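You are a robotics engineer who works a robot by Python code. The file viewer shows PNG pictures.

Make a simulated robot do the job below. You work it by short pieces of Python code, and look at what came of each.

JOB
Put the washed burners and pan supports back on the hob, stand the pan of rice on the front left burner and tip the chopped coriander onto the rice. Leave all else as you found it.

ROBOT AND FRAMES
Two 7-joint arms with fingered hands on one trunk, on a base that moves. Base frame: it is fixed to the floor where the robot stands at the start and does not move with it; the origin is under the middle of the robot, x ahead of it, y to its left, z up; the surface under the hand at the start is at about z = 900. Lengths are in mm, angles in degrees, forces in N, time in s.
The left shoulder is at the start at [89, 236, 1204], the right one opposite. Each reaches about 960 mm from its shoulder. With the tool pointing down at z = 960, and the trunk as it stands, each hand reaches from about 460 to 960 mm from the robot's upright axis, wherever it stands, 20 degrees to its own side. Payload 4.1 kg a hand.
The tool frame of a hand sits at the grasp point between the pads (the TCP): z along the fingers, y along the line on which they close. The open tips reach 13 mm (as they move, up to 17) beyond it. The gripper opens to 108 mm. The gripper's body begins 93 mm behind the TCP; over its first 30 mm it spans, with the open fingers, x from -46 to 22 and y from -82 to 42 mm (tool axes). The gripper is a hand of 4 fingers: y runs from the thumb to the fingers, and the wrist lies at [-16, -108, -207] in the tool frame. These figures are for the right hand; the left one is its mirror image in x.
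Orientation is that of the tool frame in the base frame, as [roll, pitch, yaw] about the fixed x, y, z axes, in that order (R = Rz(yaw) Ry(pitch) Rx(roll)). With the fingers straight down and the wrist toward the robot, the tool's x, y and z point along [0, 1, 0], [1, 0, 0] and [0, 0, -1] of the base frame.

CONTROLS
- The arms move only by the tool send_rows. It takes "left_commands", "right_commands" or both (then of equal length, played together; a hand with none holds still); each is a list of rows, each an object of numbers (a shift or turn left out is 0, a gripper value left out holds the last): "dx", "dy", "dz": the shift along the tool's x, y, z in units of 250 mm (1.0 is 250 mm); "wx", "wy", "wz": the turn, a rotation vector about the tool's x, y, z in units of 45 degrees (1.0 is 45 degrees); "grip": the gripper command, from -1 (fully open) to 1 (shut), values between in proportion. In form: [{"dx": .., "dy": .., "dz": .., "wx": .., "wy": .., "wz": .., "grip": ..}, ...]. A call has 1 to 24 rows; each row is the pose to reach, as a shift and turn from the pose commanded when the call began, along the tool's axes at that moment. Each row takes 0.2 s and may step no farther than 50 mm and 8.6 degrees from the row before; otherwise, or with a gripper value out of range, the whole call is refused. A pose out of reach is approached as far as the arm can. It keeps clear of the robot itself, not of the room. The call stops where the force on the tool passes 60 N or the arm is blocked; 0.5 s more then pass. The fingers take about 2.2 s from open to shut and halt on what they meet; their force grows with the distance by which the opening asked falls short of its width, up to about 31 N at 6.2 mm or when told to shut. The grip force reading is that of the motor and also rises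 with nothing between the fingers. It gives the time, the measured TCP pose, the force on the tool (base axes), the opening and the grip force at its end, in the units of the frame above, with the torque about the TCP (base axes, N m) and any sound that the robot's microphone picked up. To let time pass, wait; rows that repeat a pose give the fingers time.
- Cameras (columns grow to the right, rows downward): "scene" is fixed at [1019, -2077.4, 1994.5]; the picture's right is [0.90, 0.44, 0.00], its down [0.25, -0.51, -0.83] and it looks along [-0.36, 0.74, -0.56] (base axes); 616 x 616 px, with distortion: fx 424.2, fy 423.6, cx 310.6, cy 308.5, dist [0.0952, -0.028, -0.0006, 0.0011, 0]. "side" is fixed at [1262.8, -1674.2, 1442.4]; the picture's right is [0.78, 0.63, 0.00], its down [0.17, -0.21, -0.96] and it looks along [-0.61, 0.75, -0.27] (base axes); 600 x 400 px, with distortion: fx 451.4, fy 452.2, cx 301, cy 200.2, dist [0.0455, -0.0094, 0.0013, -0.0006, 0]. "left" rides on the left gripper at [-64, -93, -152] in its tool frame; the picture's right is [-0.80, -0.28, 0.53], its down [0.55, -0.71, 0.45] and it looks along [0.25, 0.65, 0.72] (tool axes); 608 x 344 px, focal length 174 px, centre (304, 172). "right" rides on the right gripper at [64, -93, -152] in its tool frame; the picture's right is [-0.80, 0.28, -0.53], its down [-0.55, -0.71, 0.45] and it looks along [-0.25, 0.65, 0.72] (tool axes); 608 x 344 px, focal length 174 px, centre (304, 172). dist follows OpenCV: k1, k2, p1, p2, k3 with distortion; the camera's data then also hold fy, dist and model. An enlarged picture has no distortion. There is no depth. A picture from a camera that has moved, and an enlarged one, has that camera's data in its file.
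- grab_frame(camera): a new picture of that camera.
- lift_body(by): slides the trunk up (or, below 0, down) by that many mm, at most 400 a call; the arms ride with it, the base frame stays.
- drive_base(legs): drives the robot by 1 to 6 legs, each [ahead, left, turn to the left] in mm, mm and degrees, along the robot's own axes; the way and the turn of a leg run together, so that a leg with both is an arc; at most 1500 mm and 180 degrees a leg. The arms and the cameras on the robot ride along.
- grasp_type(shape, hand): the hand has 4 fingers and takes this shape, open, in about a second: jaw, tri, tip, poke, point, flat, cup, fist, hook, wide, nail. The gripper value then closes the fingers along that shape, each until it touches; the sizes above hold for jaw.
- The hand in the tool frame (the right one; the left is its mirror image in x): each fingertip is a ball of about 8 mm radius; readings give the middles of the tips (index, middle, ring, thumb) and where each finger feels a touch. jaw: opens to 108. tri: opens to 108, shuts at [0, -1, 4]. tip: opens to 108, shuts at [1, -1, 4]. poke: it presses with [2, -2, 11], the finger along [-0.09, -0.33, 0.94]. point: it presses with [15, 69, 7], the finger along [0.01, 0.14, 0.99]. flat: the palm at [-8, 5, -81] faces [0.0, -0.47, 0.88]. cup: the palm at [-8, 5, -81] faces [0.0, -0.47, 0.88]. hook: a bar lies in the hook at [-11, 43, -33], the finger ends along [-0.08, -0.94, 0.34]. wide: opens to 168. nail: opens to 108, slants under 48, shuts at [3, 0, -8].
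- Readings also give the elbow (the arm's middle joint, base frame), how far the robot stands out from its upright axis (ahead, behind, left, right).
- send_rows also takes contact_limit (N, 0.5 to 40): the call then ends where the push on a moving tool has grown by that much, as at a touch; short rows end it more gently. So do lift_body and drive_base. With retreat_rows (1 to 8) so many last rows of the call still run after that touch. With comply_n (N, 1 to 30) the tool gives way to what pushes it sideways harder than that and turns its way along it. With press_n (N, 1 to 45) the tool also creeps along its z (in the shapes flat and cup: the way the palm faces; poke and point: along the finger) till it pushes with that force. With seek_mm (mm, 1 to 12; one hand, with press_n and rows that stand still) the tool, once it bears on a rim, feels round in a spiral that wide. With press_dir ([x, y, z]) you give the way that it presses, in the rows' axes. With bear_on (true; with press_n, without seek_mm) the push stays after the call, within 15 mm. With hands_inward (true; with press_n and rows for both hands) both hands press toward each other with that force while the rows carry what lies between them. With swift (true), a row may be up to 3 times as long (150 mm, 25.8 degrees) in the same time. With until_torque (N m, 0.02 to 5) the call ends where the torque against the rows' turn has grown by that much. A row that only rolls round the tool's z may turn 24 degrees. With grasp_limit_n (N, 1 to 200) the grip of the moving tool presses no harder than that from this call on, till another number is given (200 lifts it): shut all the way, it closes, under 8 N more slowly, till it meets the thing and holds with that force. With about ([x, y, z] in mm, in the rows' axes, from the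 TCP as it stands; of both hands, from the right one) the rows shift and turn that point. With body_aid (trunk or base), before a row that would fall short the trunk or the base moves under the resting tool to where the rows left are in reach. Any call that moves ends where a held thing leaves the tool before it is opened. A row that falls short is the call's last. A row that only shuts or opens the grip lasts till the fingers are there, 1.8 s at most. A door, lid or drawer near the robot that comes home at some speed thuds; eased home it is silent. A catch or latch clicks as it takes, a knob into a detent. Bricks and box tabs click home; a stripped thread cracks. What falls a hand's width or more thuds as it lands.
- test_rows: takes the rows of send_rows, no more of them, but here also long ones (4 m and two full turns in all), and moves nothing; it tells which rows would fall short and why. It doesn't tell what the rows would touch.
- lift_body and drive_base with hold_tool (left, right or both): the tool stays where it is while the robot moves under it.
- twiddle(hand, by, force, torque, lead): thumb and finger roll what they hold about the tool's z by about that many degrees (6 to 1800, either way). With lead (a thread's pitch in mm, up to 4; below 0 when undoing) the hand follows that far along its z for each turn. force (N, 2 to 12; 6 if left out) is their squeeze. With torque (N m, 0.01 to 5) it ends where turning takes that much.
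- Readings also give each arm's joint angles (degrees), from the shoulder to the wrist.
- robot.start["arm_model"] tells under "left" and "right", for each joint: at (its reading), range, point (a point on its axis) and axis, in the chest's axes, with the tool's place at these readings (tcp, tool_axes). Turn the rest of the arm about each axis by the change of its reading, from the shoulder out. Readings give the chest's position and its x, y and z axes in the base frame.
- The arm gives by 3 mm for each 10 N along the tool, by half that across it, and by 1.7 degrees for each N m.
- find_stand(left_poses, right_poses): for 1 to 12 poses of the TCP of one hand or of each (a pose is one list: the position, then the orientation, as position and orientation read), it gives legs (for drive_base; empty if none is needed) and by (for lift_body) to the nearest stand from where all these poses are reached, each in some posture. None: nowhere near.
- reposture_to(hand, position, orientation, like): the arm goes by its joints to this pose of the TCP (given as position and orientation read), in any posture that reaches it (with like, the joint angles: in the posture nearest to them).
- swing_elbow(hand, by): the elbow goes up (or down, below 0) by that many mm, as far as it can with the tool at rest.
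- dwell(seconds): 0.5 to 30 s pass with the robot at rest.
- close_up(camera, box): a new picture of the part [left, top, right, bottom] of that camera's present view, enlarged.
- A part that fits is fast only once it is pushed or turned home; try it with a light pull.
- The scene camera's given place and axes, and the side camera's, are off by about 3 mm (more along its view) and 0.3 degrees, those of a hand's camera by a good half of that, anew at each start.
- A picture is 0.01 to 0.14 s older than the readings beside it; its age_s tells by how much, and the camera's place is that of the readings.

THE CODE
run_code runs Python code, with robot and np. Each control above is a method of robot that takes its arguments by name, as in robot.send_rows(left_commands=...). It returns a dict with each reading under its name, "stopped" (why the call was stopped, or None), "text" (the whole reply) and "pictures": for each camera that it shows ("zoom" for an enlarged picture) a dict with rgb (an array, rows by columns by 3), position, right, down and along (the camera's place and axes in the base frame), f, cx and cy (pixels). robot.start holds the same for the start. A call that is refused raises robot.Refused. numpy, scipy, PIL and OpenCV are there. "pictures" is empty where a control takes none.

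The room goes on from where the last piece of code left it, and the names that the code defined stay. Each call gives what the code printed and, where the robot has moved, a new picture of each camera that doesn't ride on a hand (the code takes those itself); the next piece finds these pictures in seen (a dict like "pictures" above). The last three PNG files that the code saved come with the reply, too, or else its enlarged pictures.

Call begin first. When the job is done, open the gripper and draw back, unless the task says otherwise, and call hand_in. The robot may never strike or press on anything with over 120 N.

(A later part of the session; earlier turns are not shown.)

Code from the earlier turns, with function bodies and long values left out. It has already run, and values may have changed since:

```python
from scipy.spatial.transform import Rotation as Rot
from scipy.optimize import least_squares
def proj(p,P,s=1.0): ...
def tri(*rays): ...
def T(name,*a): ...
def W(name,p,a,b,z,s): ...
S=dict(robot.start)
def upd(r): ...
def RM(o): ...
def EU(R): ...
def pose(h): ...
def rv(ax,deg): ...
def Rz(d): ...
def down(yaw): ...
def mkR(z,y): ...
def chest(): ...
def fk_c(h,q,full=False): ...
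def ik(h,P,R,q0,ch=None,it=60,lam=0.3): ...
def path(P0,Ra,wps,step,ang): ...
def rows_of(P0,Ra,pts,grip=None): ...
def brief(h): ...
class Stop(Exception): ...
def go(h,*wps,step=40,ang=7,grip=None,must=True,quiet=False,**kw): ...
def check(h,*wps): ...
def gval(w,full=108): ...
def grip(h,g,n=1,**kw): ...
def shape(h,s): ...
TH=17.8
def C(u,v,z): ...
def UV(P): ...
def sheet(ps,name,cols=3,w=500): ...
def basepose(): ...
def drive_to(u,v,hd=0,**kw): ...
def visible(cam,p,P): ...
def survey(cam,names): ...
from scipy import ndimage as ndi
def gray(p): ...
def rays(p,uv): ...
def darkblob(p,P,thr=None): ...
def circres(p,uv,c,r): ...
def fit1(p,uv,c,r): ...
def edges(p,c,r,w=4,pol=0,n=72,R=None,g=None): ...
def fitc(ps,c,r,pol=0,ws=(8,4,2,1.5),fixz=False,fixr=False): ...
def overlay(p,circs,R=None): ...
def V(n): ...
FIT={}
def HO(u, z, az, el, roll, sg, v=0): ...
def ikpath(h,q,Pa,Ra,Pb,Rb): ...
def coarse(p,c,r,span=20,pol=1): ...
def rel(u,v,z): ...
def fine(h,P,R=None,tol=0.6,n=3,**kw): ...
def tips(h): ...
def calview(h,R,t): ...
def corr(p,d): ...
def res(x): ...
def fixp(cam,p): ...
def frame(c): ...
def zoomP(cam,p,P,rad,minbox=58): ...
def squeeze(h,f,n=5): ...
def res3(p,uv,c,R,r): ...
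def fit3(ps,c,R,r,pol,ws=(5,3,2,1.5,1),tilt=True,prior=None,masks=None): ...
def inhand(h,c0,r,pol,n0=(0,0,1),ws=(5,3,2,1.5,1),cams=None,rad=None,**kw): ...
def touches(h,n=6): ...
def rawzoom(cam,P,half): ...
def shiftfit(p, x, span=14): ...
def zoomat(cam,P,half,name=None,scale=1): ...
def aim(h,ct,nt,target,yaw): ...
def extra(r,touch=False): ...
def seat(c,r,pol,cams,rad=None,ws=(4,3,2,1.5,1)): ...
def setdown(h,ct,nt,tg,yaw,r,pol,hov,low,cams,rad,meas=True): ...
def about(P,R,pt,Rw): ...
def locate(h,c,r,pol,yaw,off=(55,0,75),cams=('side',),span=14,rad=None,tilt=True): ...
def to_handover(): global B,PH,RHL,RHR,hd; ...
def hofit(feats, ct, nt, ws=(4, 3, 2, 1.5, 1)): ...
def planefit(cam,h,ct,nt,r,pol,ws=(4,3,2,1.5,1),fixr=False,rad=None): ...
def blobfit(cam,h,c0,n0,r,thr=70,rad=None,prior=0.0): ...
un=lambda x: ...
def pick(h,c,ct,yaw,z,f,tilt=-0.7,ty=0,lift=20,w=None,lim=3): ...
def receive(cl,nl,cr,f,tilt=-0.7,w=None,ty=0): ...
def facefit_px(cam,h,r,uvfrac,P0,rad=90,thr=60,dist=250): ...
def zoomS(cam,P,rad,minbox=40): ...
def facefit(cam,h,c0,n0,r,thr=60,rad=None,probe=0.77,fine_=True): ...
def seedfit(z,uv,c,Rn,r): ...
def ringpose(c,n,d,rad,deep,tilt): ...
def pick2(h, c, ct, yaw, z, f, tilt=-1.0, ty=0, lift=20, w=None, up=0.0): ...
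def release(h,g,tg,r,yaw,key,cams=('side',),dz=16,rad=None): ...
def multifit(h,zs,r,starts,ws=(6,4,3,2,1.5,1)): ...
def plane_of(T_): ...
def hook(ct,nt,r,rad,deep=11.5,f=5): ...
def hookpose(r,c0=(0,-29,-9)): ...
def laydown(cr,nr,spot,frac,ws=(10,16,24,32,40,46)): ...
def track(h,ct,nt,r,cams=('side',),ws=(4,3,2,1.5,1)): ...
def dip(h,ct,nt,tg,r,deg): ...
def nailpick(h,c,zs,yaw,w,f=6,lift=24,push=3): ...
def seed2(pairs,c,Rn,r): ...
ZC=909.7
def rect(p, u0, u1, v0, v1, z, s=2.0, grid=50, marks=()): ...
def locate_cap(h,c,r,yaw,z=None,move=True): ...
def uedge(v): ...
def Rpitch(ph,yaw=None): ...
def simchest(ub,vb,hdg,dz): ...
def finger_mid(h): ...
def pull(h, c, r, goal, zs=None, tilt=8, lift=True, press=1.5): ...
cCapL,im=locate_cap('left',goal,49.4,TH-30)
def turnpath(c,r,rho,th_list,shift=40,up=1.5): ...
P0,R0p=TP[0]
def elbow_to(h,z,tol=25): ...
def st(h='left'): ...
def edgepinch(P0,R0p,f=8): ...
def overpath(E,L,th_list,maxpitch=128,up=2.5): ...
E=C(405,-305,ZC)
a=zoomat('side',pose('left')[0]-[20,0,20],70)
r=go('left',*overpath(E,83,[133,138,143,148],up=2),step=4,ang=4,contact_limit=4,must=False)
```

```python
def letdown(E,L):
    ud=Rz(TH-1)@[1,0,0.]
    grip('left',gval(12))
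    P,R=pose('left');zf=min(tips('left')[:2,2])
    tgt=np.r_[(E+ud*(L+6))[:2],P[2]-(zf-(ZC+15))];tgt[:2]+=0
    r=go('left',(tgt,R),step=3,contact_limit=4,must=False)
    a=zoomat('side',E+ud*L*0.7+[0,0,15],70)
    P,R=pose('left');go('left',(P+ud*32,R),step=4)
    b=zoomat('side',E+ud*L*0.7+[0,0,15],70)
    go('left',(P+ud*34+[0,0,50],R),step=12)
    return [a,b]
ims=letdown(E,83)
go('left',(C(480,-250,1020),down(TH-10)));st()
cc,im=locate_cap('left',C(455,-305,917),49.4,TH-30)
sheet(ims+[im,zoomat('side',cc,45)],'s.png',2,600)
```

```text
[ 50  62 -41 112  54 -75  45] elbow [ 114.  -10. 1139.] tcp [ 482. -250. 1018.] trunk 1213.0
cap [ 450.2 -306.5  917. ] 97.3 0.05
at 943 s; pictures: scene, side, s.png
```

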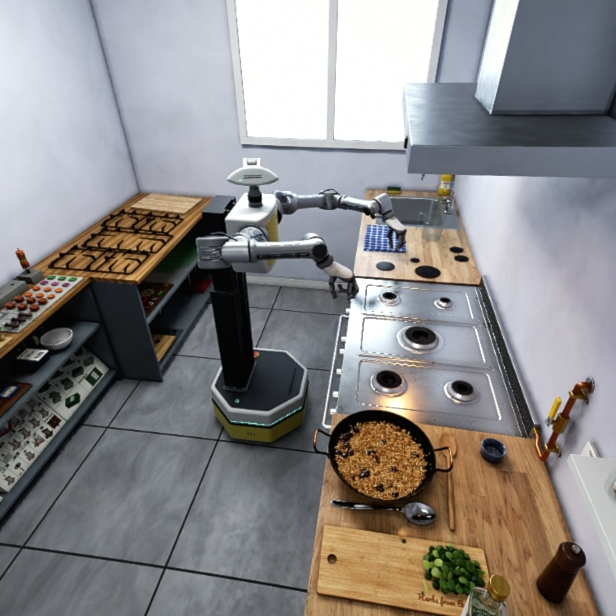

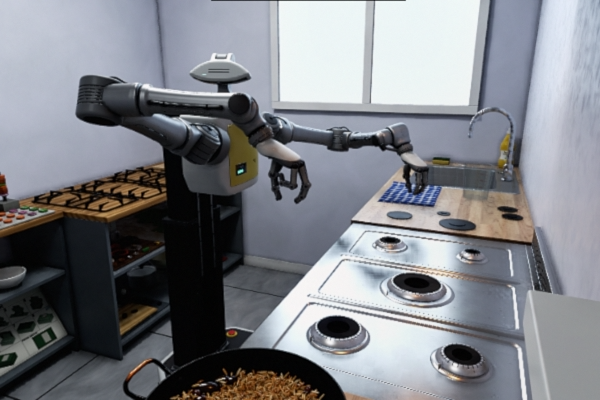

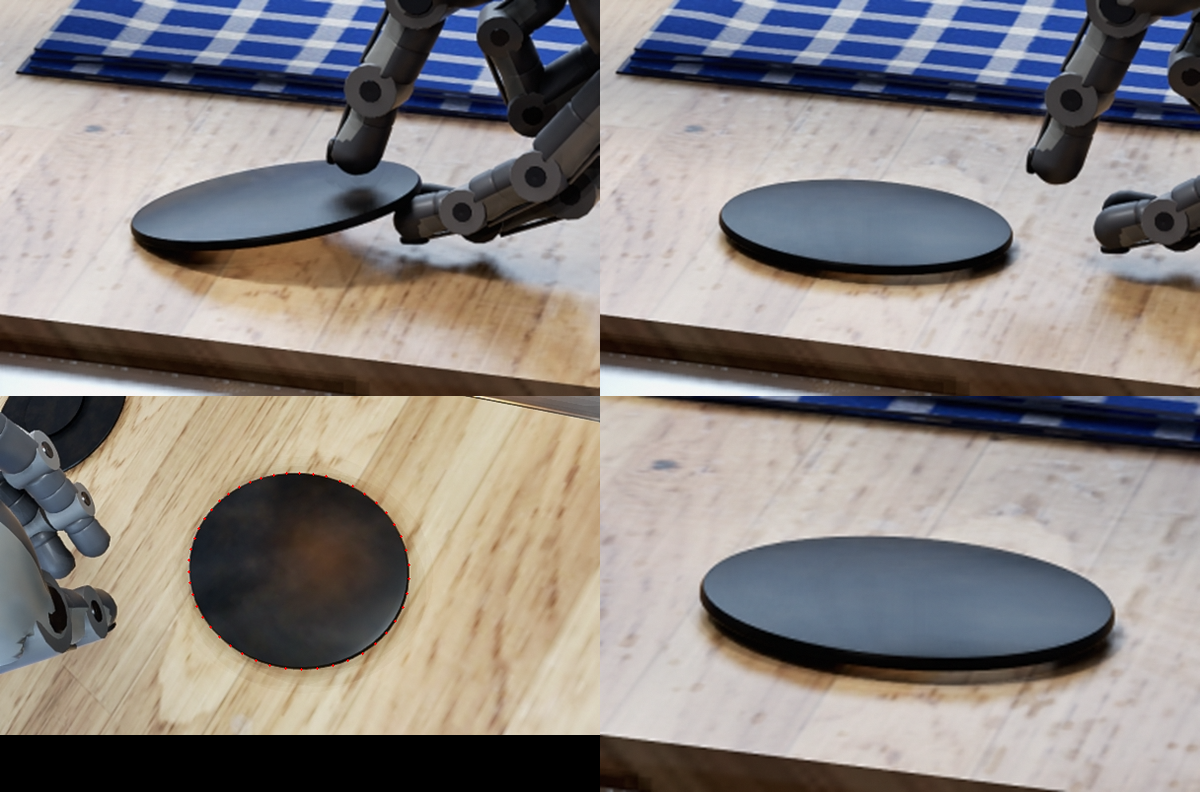

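```python
grip('left',-1)
T_=pick2('left',cc,(3.4,0),TH-40,921.5,10,tilt=-0.9,up=-1.2,lift=12)
def captrack(h,ct,nt,r,cams=('side',),ws=(3,2,1.5,1),tilt=True):
    P,R=pose(h);c=P+R@np.array(ct,float);zs=[zoomS(h,c,r+14)]+[zoomat(k,c,r+20) for k in cams]
    cc,RR,k=fit3(zs[:1],c,R@mkR(nt,[0,1,0]),r,1,ws=ws,tilt=tilt,prior=1);ct=R.T@(cc-P);nt=R.T@RR[:,2];print('cap',ct,nt*100,k)
    return ct,nt,[overlay(z,[np.r_[cc,r]],RR) for z in zs]
a=zoomat('side',pose('left')[0],70)
upd(robot.dwell(seconds=6));T_=touches('left',2);brief('left');print(S['left_fingertips'])
sheet([a,zoomat('side',pose('left')[0],70)],'s.png',2,600)
```

```text
> stopped in row 13 (left hand): the force on the tool changed by as much as was asked; the commanded pose now lies on the row's line, as far along as the tool got
left P [ 521.8 -156.9  920.2] O [178.8   0.   67.7] F [-0.6  0.4  0.7] T [0.0, -0.08, 0.0] w 105.5 gf 0.0 q [ 43  59 -45 112  62 -59  16]
ball z [917.  917.3 980.3 917.2]
squeeze 1 w 95.0 gf 10.3 F [-1.8, 0.6, 4.7] tips [[-10.5, 55.0, 4.2], [9.3, 55.0, 3.9], [27.0, -6.8, -63.5], [6.1, -53.9, 2.9]] touch ['left_touch: [[-7.7, 49.3, 4.8], [10.2, 51.8, 6.8], -, [6.0, -49.0, 3.7]]']
ball z [918.9 919.3 985.7 918.4]
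left P [ 520.8 -157.2  931.5] O [179.1  -0.2  68.2] F [ 0.   0.2 -1.3] T [0.01, -0.02, 0.0] w 90.4 gf 9.7 q [ 44  59 -44 112  62 -60  17]
touch [None, array([ 4.8, 54.2, 12.8]), None, array([  4.9, -42. ,   3.7])]
touch [None, array([ 3.7, 53.8, 13.2]), None, array([  5.2, -42. ,   4. ])]
left P [ 520.2 -157.   932.2] O [179.1  -0.2  68.2] F [-0.1  0.9 -2.7] T [-0.02, 0.02, 0.0] w 91.0 gf 9.7 q [ 44  59 -44 112  62 -60  17]
[[-9.1, 50.2, 6.1], [8.6, 52.4, 5.2], [27.5, -5.3, -71.1], [4.8, -47.7, 3.0]]
at 964 s; pictures: scene, side, s.png
```

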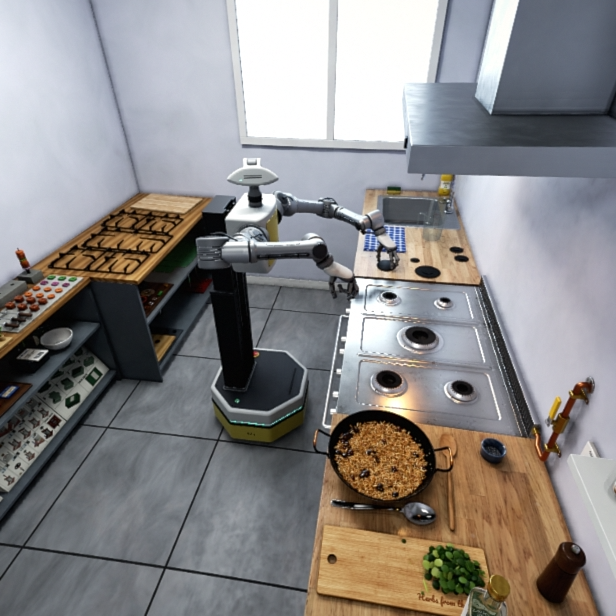

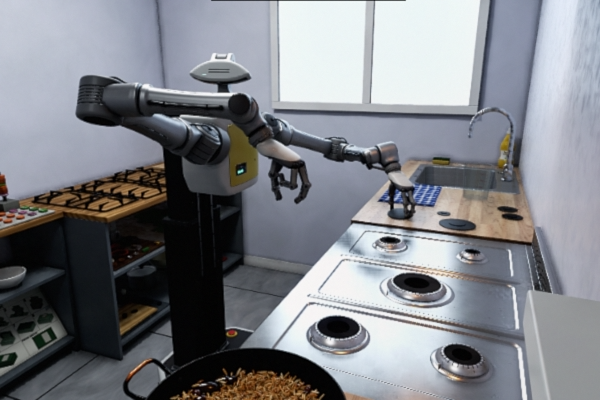

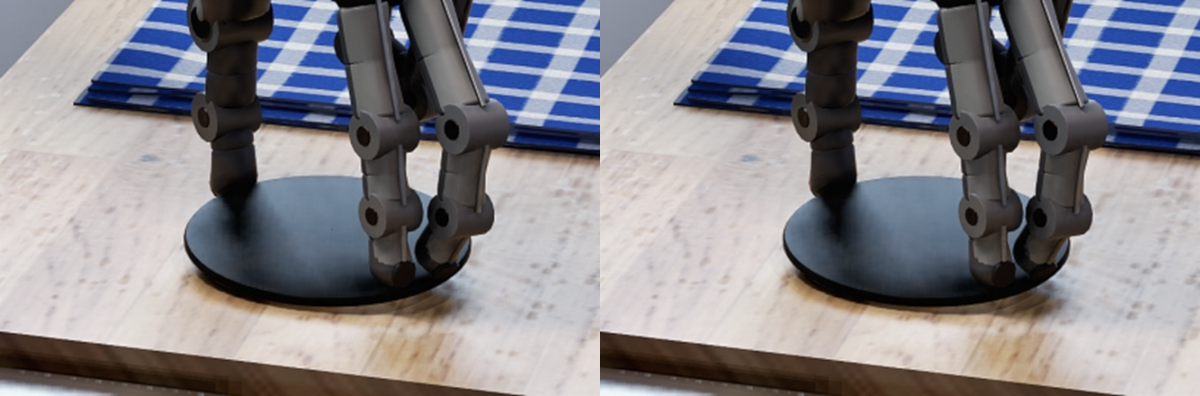

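```python
P,R=pose('left')
r=go('left',(P-[0,0,12],R),step=1.5,contact_limit=2.5,must=False,quiet=True)
grip('left',-1,2);go('left',(pose('left')[0]+[0,0,40],None),step=8)
cc,im=locate_cap('left',cc,49.4,TH-30)
def vend(u): return -415.8-0.018*(u-288)
goal=C(uedge(-390)+33,vend(320)+27,917)
d=(goal-cc);d/=np.linalg.norm(d);print('yaw',np.degrees(np.arctan2(-d[1],-d[0]))-TH)
mid=goal-d*25
pull('left',cc,49.4,mid)
cc,im=locate_cap('left',mid,49.4,TH-30)
pull('left',cc,49.4-2.0,goal)
cc,im=locate_cap('left',goal,49.4,TH-45);print(UV(goal));st()
sheet([im,zoomat('side',cc,70)],'s.png',2,600)
```

```text
cap [ 452.4 -308.5  917. ] 96.7 0.09
yaw 31.764283844428295
stand 1.2
fingers [ 389.9 -347.1  918. ] F [1.9, 0.2, 3.6]
cap [ 325.7 -376.9  917. ] 151.2 0.25
stand 9.6
  > left_touch: [-, [12.6, 63.5, 11.8], -, -]
  > stopped in row 3 (left hand): the force on the tool changed by as much as was asked; the commanded pose now lies on the row's line, as far along as the tool got
Traceback (most recent call last):
  File "code95", line 12, in <module>
    pull('left',cc,49.4-2.0,goal)
    ~~~~^^^^^^^^^^^^^^^^^^^^^^^^^
  File "code86", line 14, in pull
    if z0-P[2]>4.5: extra(r_,1);raise Stop('early')
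                                ^^^^^^^^^^^^^^^^^^^
Stop: early
at 990 s; pictures: scene, side, 1288_zoom.png, 1298_zoom.png
```

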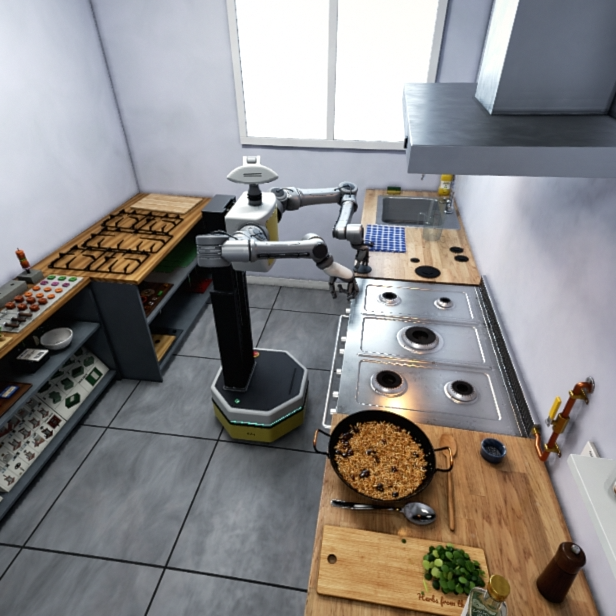

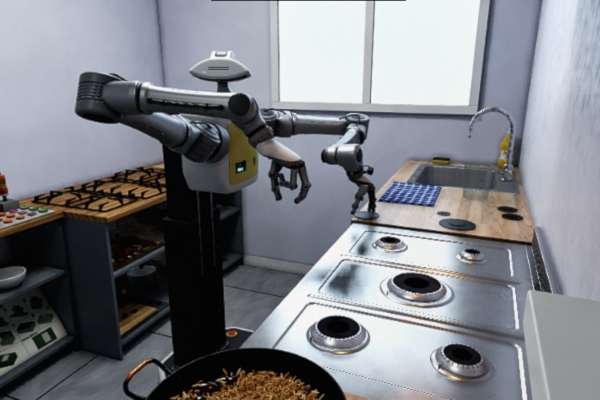

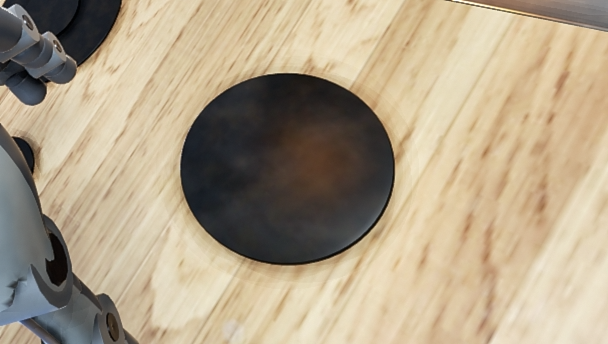

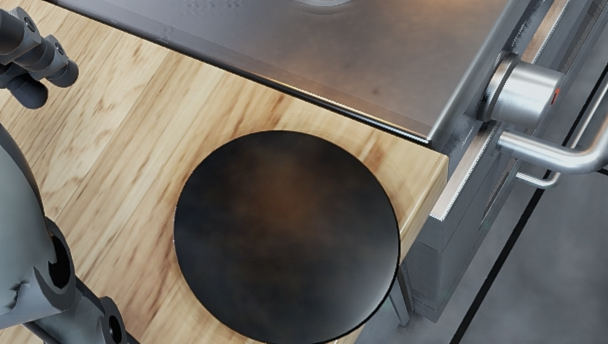

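```python
go('left',(pose('left')[0]+[0,0,45],None),step=8)
def coarse2(p,c,r,span):
    g=gray(p);a=np.linspace(0,2*np.pi,48,endpoint=False);d=np.stack([np.cos(a),np.sin(a),0*a],1)
    def sc(cc,w):
        uo=proj(p,cc+d*(r+w));ui=proj(p,cc+d*(r-w))
        s=ndi.map_coordinates(g,uo.T[::-1],order=1,mode='nearest')-ndi.map_coordinates(g,ui.T[::-1],order=1,mode='nearest');return np.clip(s,-40,40).mean()
    for sp,stp,w in[(span,2.5,3),(3,0.6,1.2)]:
        G=[c+[i,j,0] for i in np.arange(-sp,sp+.01,stp) for j in np.arange(-sp,sp+.01,stp)];c=G[int(np.argmax([sc(x,w) for x in G]))]
    return c
def locate_cap(h,c,r,yaw,move=True,span=25):
    if move:
        R=down(yaw);sg=-1 if h=='left' else 1;go(h,(c-R@np.array([sg*(35+r*0.6),0,80.]),R))
    zz=zoomS(h,c,r+span+5);c2=coarse2(zz,c,r,span)
    x,e=fitc([zz],c2,r,1,ws=(2,1.5,1),fixz=True);print('cap',UV(x[:3]),round(2*x[3],1),round(e,2))
    im=overlay(zz,[x])
    if abs(x[3]-r)>2 or e>0.5: sheet([im],'s.png',1,608);raise Stop('bad cap fit')
    return x[:3],im
cc,im=locate_cap('left',C(330,-350,917),49,TH-45,span=30);st()
sheet([im,zoomat('side',cc,70)],'s.png',2,600)
```

```text
cap [ 331.2 -350.1  917. ] 96.5 0.08
[  91   81 -106  127   68  -28   33] elbow [  85.    8. 1338.] tcp [ 376. -304.  996.] trunk 1224.9
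at 996 s; pictures: scene, side, s.png
```

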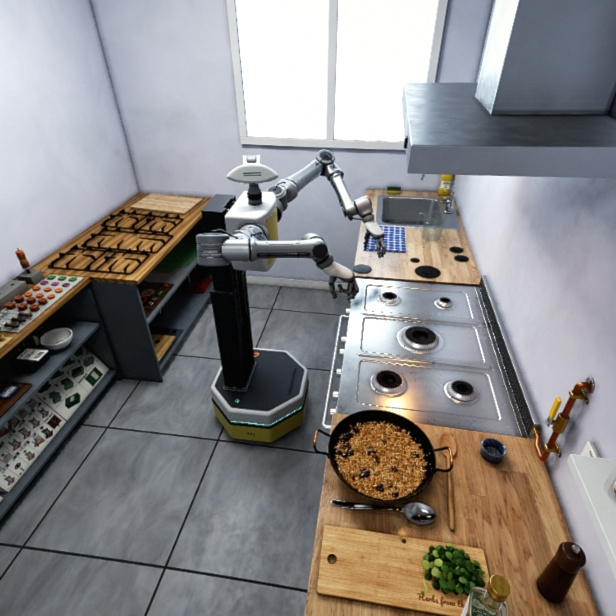

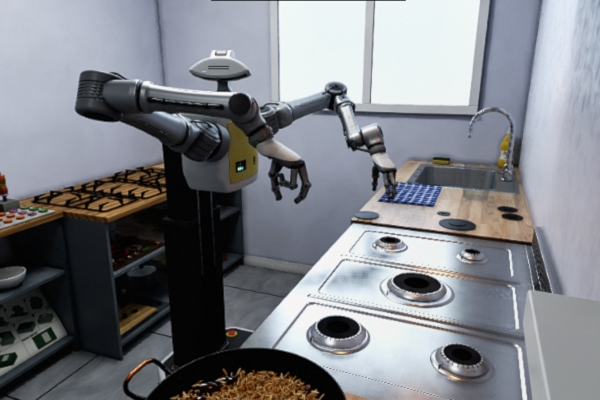

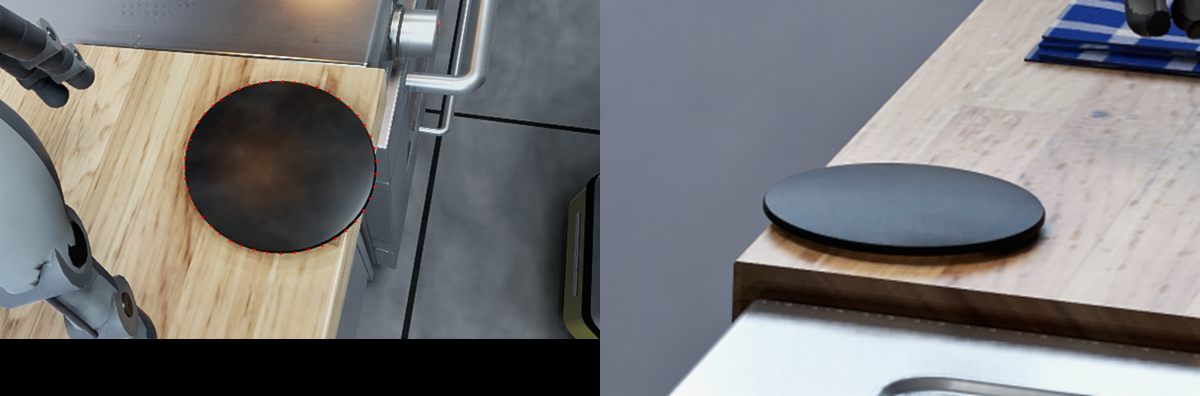

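```python
def gcen(r): return (0.3+6.2*min(r+8,62)/57/2,0)
def drag(h,c,r,goals,yaw,z=921.5,f=4,w=None):
    R0_=down(yaw);R=R0_@rv([1,0,0],-0.7);o=R0_@np.array([*gcen(r),0.]);P=np.r_[c[:2],0]-o
    go(h,(P+[0,0,z+40],R),step=30)
    if w is not None: grip(h,w)
    go(h,(P+[0,0,z+14],R),step=12);fine(h,P+[0,0,z+14],R,tol=0.8,n=2)
    r_=go(h,(P+[0,0,z-6],R),step=2,contact_limit=1.5,must=False,quiet=True);z0=pose(h)[0][2]
    if z0>z+4: extra(r_,1);brief(h);raise Stop('early touch')
    squeeze(h,f)
    go(h,*[(np.r_[g[:2],0]-o+[0,0,z0],R) for g in goals],step=8);print(S[h+'_contact_force'],S[h+'_grip_width']);return z0
def cornergrip(h,c,r,yaw,zball,f,w,lift=15,tilt=-0.9):
    R0_=down(yaw);R=R0_@rv([1,0,0],tilt);o=R0_@np.array([*gcen(r),0.]);P=np.r_[c[:2],0]-o
    grip(h,w);t=np.array(S[h+'_fingertips']);z=zball+3.6
    fine(h,P+[0,0,z+8],R,tol=0.8,n=2)
    r_=go(h,(P+[0,0,z],R),step=2,contact_limit=2,must=False,quiet=True);extra(r_,1)
    if not r_['stopped']: fine(h,P+[0,0,z],R,tol=0.7,n=1)
    print('ball z',tips(h)[:,2])
    squeeze(h,f);print('ball z',tips(h)[:,2])
    go(h,(pose(h)[0]+[0,0,lift],None),step=3,must=False);brief(h);return touches(h,2)
elbow_to('left',1200)
def corner(r): return C(uedge(-390)+(r+8)*0.707-8,vend(320)+(r+8)*0.707-13,917)
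goal=corner(49.3);print(UV(goal))
drag('left',cc,49.3,[goal],TH-45,w=-1)
T_=cornergrip('left',goal,49.3,TH-45,915,10,-1)
sheet([zoomat('side',pose('left')[0],70),zoomS('left',pose('left')[0],65)],'s.png',2,600)
```

```text
[ 321.2 -388.9  917. ]
squeeze 1 w 93.1 gf 4.0 F [0.1, 0.4, -0.6] tips [[-10.0, 53.0, 4.6], [9.1, 54.9, 4.5], [27.4, -7.0, -66.3], [5.5, -54.0, 3.0]] touch ['left_touch: [[-8.5, 47.1, 3.6], [10.3, 49.9, 5.7], -, [7.3, -47.7, 3.6]]']
[0.3, -1.0, 0.8] 92.4
ball z [913.8 914.8 978.5 914.3]
squeeze 1 w 98.4 gf 10.3 F [-2.6, 0.1, 1.6] tips [[-8.8, 54.0, 6.0], [8.1, 52.5, 3.9], [26.6, -7.6, -65.6], [7.1, -55.5, 3.1]] touch ['left_touch: [[-8.6, 46.8, 0.0], [9.7, 48.1, 3.6], -, [6.7, -48.7, 1.8]]']
ball z [913.8 915.8 984.4 915.1]
left P [ 424.5 -274.1  931.6] O [179.1   0.3  62.9] F [-0.4  0.3 -2.3] T [-0.03, -0.01, 0.0] w 98.8 gf 10.4 q [ 46  64 -60 135  47 -58  39]
touch [array([-7.1, 46.5,  1.9]), array([ 8.8, 48. ,  4.5]), None, array([  6.6, -48. ,   0.6])]
at 1015 s; pictures: scene, side, s.png
```

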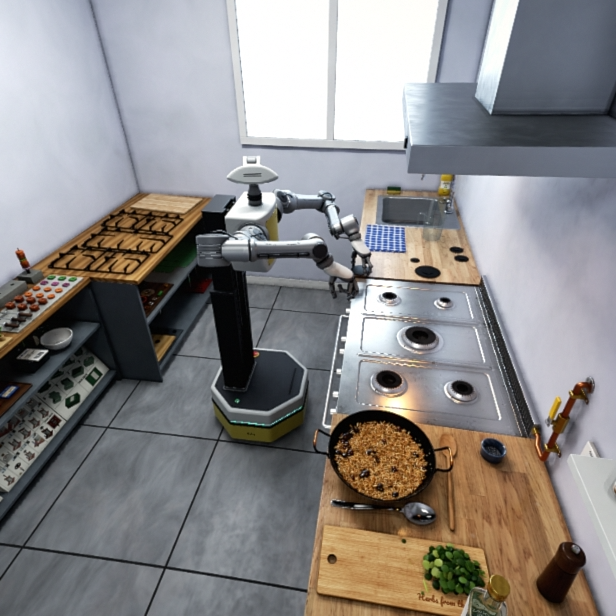

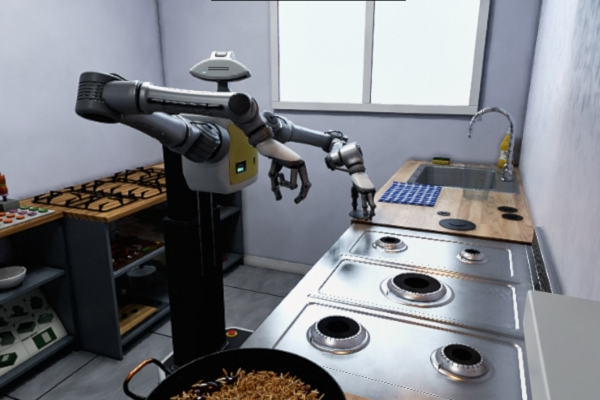

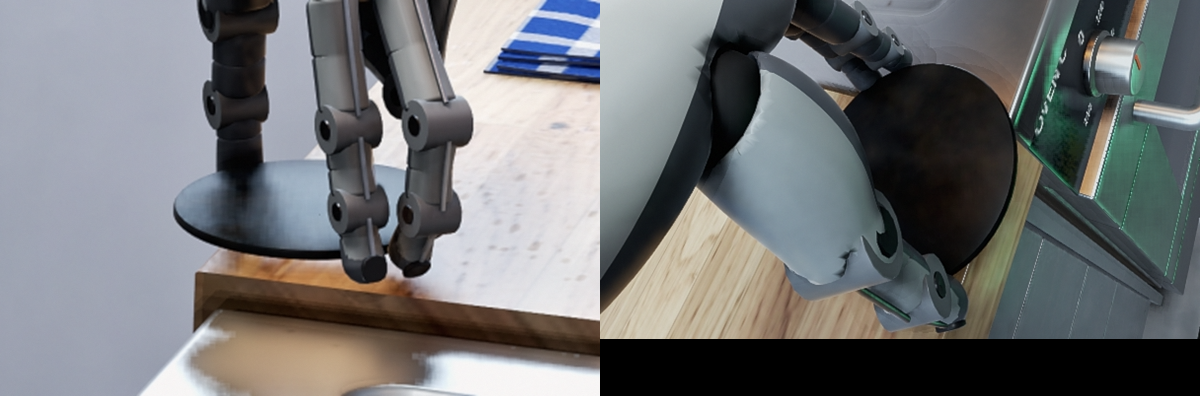

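```python
go('left',(C(400,-400,950),None),step=12)
go('right',(rel(480,-420,1150),down(TH)))
ch,nh,im=captrack('left',[3.3,0,1.0],[0,-0.015,1],49)
drive_to(-130,-1080);T_=touches('left',1)
tg=FIT['topFR'].copy();tg[2]=919
P,R=aim('left',ch,nh,tg+[0,0,32],TH-45);go('left',(P,R),step=20);T_=touches('left',1)
ch,nh,im2=captrack('left',ch,nh,49,cams=('side','scene'))
sheet(im+im2,'s.png',3,460)
```

```text
cap [5.9 1.6 4.3] [ 6.5  0.1 99.8] 68
base [ -128.4 -1079.1] -0.2
touch [array([-7.7, 47. ,  1.7]), array([ 7.6, 47.7,  4.3]), None, array([  6.9, -47.7,   1.3])]
touch [array([-9.7, 47.1,  3.9]), array([ 8.5, 47.5,  4.1]), None, array([  6.9, -48.1,   1. ])]
cap [6.6 0.4 3.7] [12.7 -2.  99.2] 62
at 1025 s; pictures: scene, side, s.png
```

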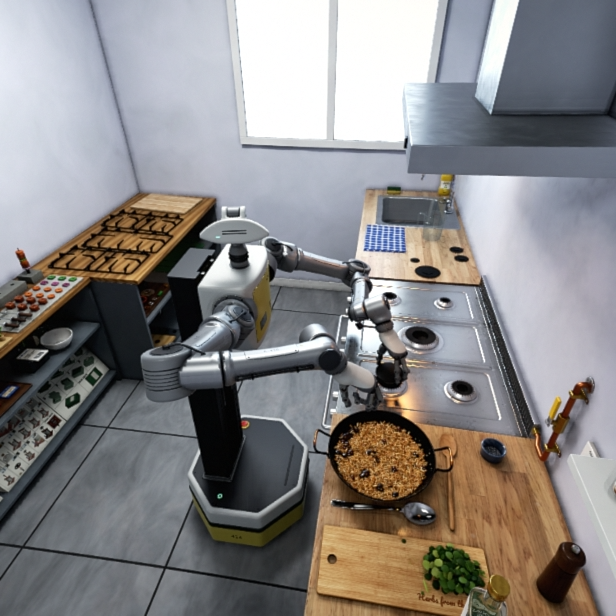

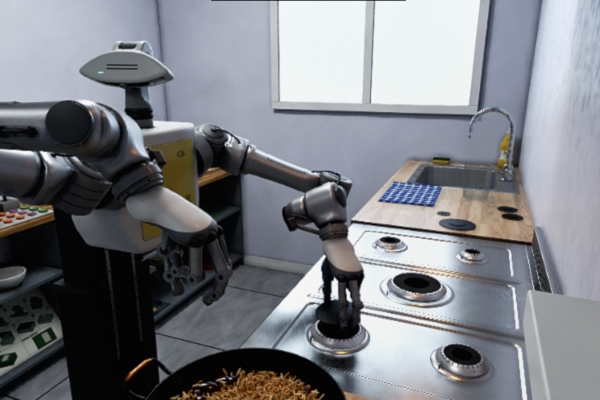

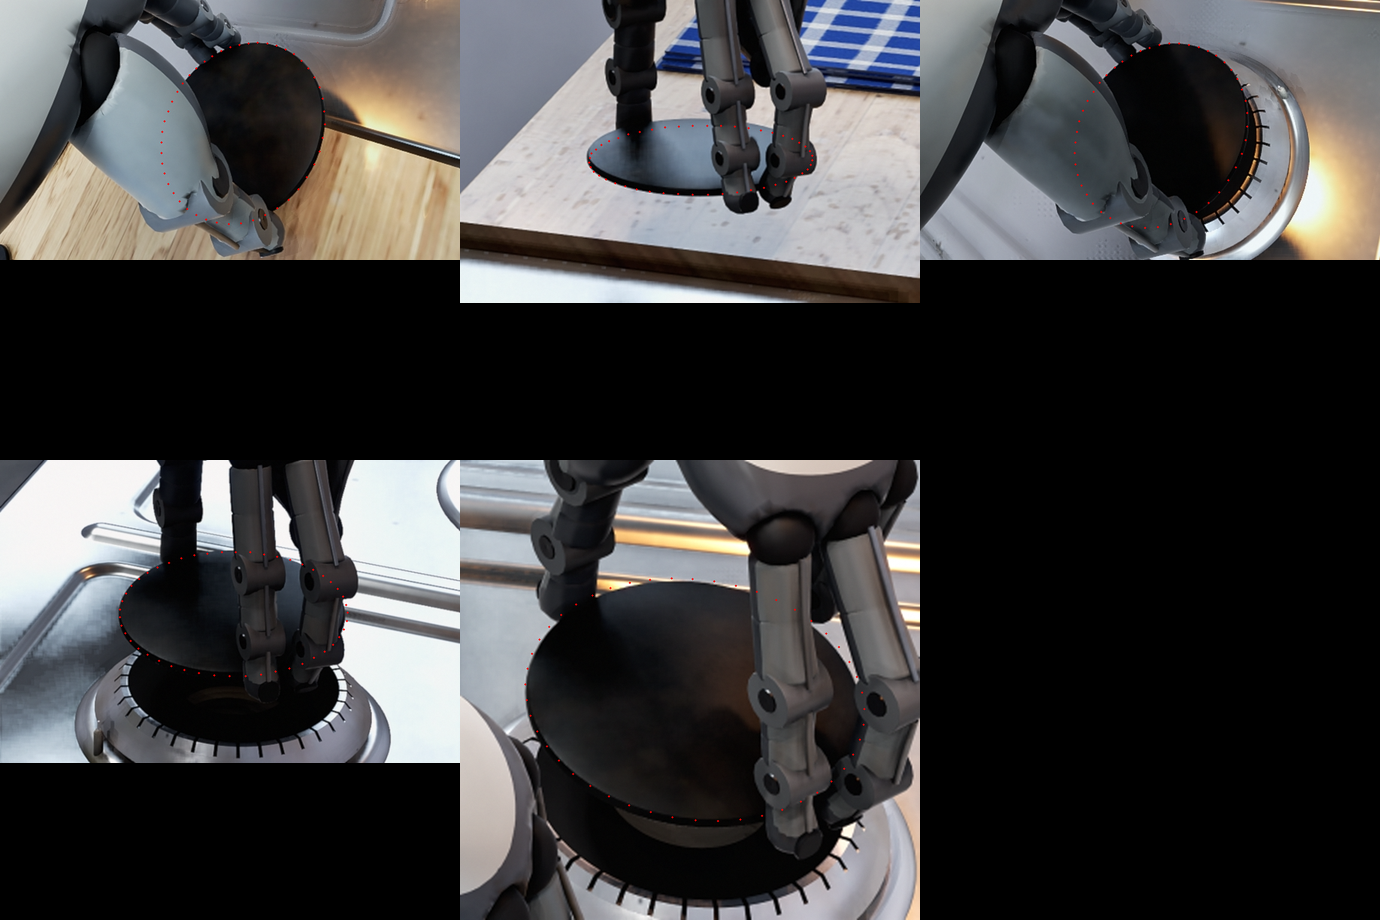

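```python
def captrack(h,ct,nt,r,cams=('side','scene'),ws=(3,2,1.5,1)):
    # silhouette of a 5 mm thick disc: far half is the upper edge, near half the lower edge
    P,R=pose(h);c=P+R@np.array(ct,float);Rn=R@mkR(nt,[0,1,0]);R00=Rn.copy();zs=[zoomS(h,c,r+14)]+[zoomat(k,c,r+20) for k in cams];gs=[gray(z) for z in zs]
    for w in ws:
        L=[]
        for z,g in zip(zs,gs):
            for sg in(1,-1):
                cc=c+Rn[:,2]*1.8*sg;e=edges(z,cc,r,w,1,n=120,R=Rn,g=g)
                if len(e)<3: continue
                d=rays(z,e);o=z['position'];Q=o+d*(((cc-o)@Rn[:,2])/(d@Rn[:,2]))[:,None];near=((Q-cc)@(o-cc))>0
                e=e[near] if sg==1 else e[~near]
                if len(e)>2: L.append((z,e,1.8*sg))
        un=lambda x:(c+x[:3],Rn@Rot.from_rotvec([x[3]*0.02,x[4]*0.02,0]).as_matrix())
        def f(x):
            cc,RR=un(x);return np.concatenate([res3(z,e,cc+RR[:,2]*o,RR,r) for z,e,o in L]+[np.degrees(np.cross(RR[:,2],R00[:,2]))*0.1])
        s=least_squares(f,np.zeros(5),loss='cauchy',f_scale=max(0.3,w/4));c,Rn=un(s.x)
    ct=R.T@(c-P);nt=R.T@Rn[:,2];print('cap',ct,nt*100,(np.abs(s.fun)<0.5).sum(),'/',len(s.fun))
    return ct,nt,[overlay(z,[np.r_[c,r]],Rn) for z in zs]
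ch,nh,im=captrack('left',[3.5,0,1.5],[0.02,-0.015,1],49.1)
def capdown(h,ct,nt,tg,yaw,r,cams=('side','scene')):
    P,R=aim(h,ct,nt,tg+[0,0,16],yaw);go(h,(P,R),step=8,ang=3);fine(h,P,R,n=2)
    c2,n2,im=captrack(h,ct,nt,r,cams)
    if np.linalg.norm(c2-ct)<3 and np.linalg.norm(n2-nt)<0.06: ct,nt=(c2+ct)/2,(n2+nt)/2;nt/=np.linalg.norm(nt)
    P,R=aim(h,ct,nt,tg+[0,0,12],yaw);fine(h,P,R,tol=0.5,n=2)
    P,R=aim(h,ct,nt,tg+[0,0,-1],yaw);r_=go(h,(P,R),step=1.5,contact_limit=3,must=False,quiet=True)
    e=pose(h)[0]+pose(h)[1]@ct-tg;print('cap mid over crown top',e,S[h+'_contact_force']);return ct,nt,e,im
ch,nh,e,im=capdown('left',ch,nh,tg,TH-45,49.1)
im.append(zoomat('side',tg,70))
sheet(im,'s.png',2,500)
```

```text
cap [ 6.9 -0.8  3.8] [ 3.7 -3.  99.9] 110 / 187
cap [5.9 0.3 6.4] [ 9.7 -4.6 99.4] 139 / 189
cap mid over crown top [-1.1  0.3  0.3] [-0.6, -0.6, -0.2]
at 1031 s; pictures: scene, side, s.png
```

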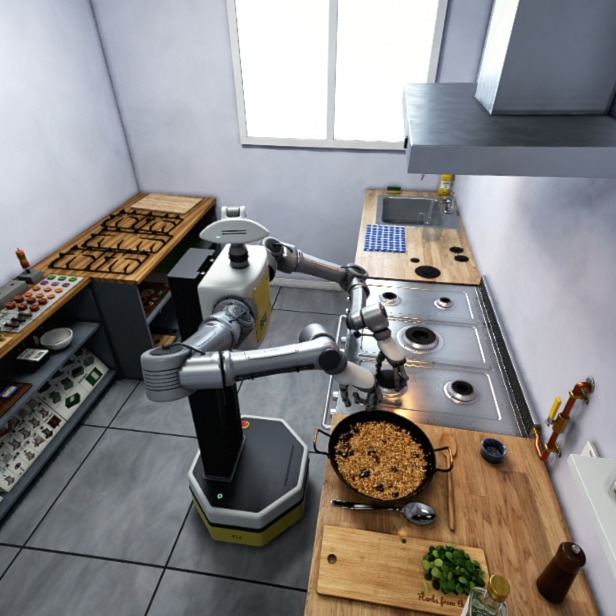

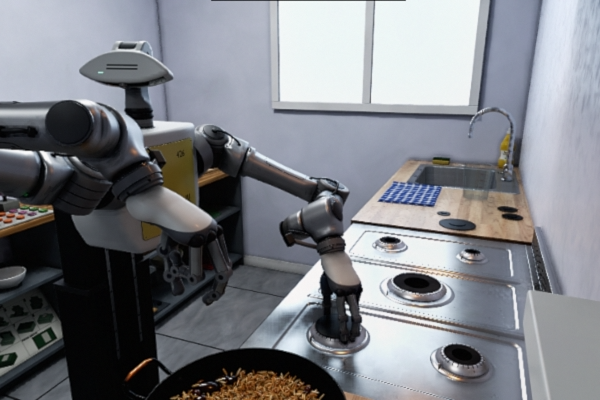

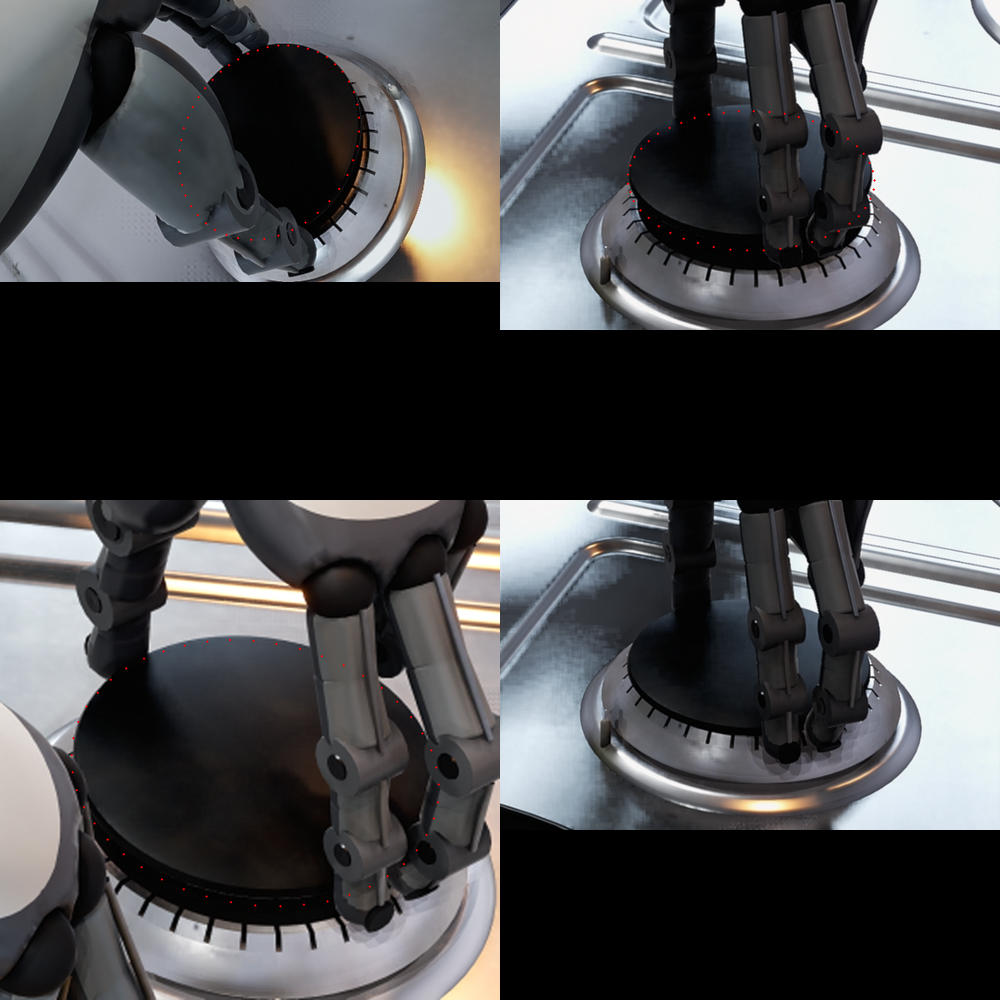

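```python
def caprelease(h,g,tg,r,yaw,cams=('side','scene')):
    grip(h,g,2);go(h,(pose(h)[0]+[0,0,36],None),step=6)
    return capcheck(h,tg,r,yaw,cams)
def capcheck(h,tg,r,yaw,cams=('side','scene')):
    R=down(yaw);sg=-1 if h=='left' else 1
    go(h,(tg-R@np.array([sg*(40+r*0.5),0,80.]),R));P,R=pose(h)
    ct,nt,im=captrack(h,R.T@(tg+[0,0,2.5]-P),R.T@[0,0,-1.],r,cams)
    print('cap off',UV(P+R@ct-tg),'tilt',np.degrees((R@nt)[:2]));return im
sheet(caprelease('left',-1,tg,49.1,TH-45),'s.png',2,600)
```

```text
cap [-63.7  -1.5  81.9] [-2.5 -2.5 99.9] 211 / 331
cap off [-1.2 -1.   0.9] tilt [-1.7 -1.2]
at 1035 s; pictures: scene, side, s.png
```

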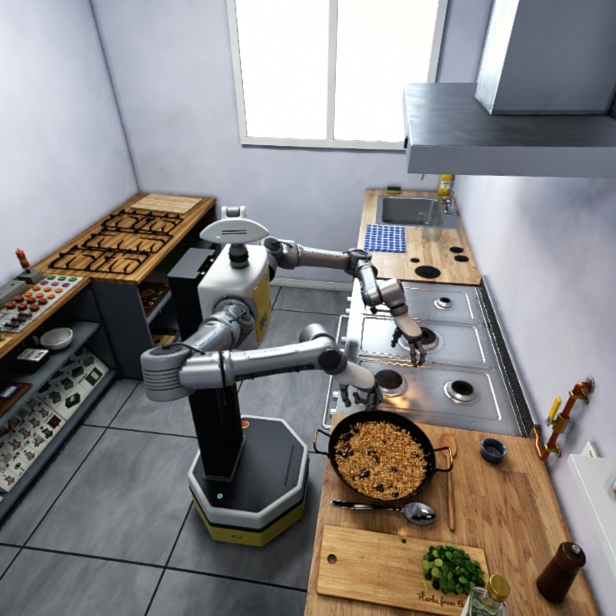

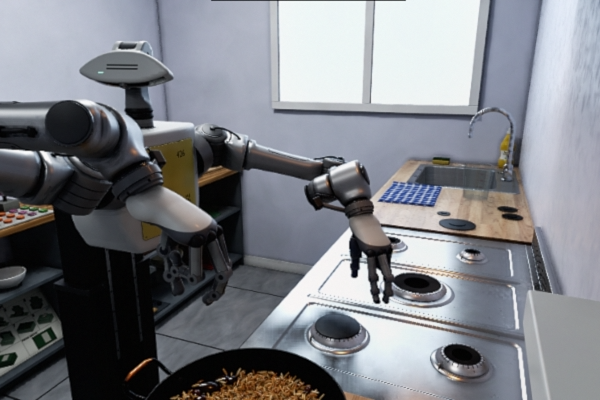

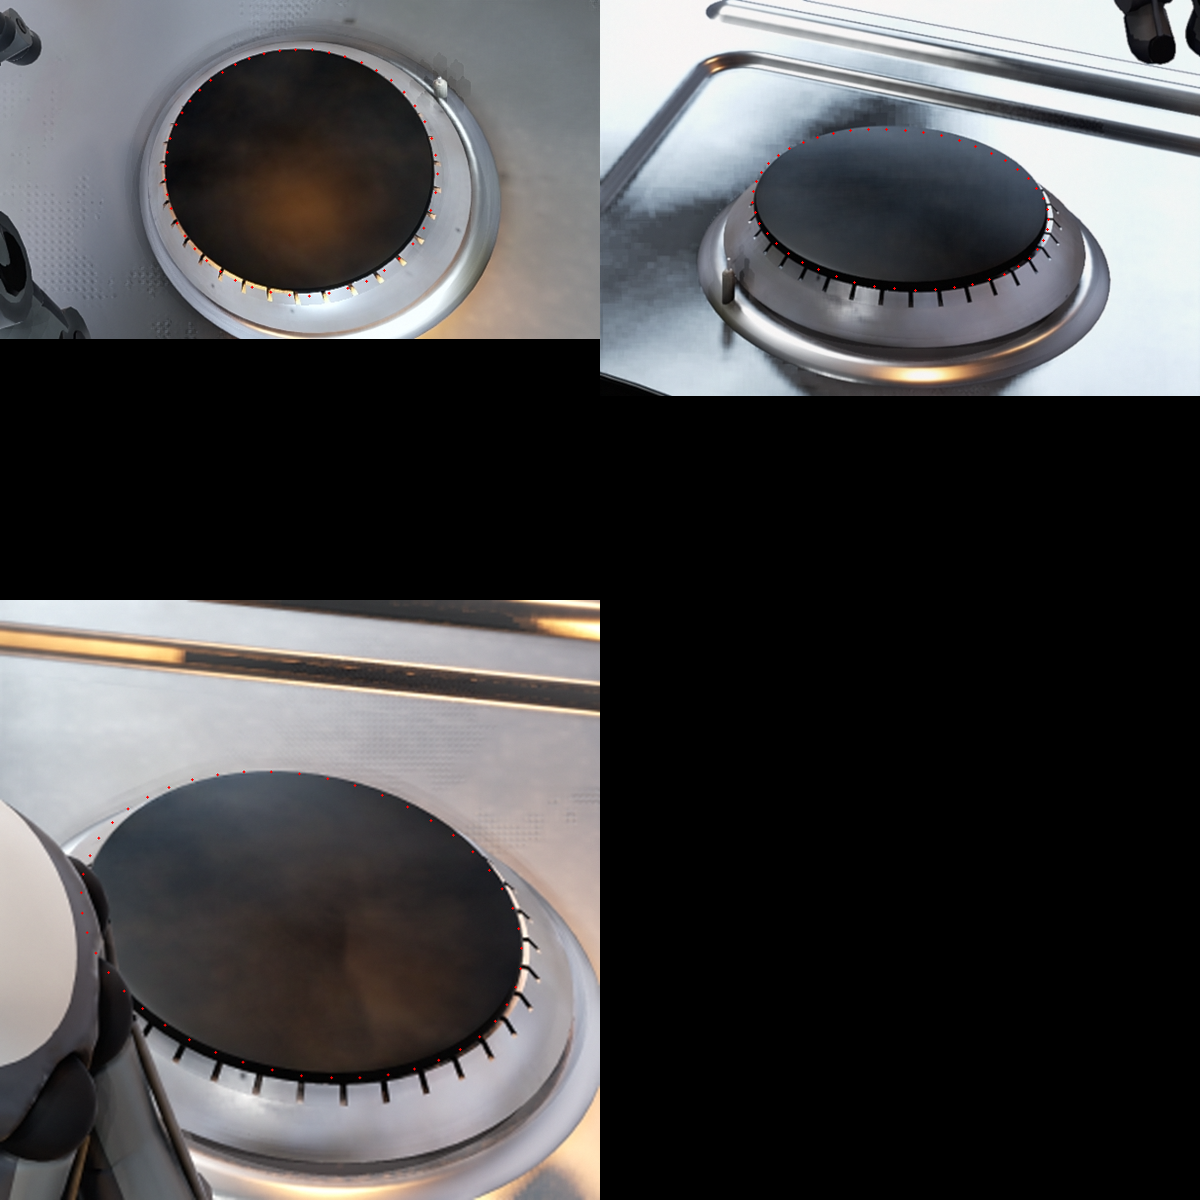

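```python
go('left',(rel(600,200,1060),down(TH-20)))
go('right',(rel(470,-420,1150),down(TH)))
drive_to(-200,-540);elbow_to('left',1130)
cw,im=locate_cap('left',C(660,-337,913),64,TH-20,span=6)
ims=[]
for goal in [C(520,-330,913),C(390,-322,913)]:
    pull('left',cw,64-2.8,goal);cw,im=locate_cap('left',goal,64,TH-20);st()
drive_to(-300,-540)
goal=C(uedge(-320)+24,-320,913)
pull('left',cw,64-2.8,goal);cw,im=locate_cap('left',goal,64,TH-20,span=12);st()
sheet([im,zoomat('side',cw,90)],'s.png',2,600)
```

```text
base [-199.8 -541. ] -0.0
cap [ 660.4 -338.2  913. ] 128.1 0.07
stand 0.9
fingers [ 586.5 -332.6  920.1] F [1.7, -0.1, 2.6]
cap [ 518.3 -334.4  913. ] 127.4 0.06
[ 50  51 -36  97  56 -72  24] elbow [ 151.  -58. 1102.] tcp [ 545. -260.  994.] trunk 1220.1
stand 1.6
fingers [ 458.8 -330.1  917.8] F [1.1, -0.5, 2.3]
cap [ 392.4 -323.   913. ] 128.4 0.07
[ 34  61 -28 123  54 -77  35] elbow [  68.    4. 1090.] tcp [ 417. -252.  993.] trunk 1220.4
base [-301.5 -545. ] -0.1
stand -0.6
fingers [ 382.6 -322.5  917.5] F [1.6, 1.4, 0.7]
cap [ 315.7 -320.1  913. ] 128.0 0.07
[ 36  59 -28 119  55 -77  32] elbow [ -15.   -2. 1086.] tcp [ 340. -250.  994.] trunk 1219.7
at 1082 s; pictures: scene, side, s.png
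```

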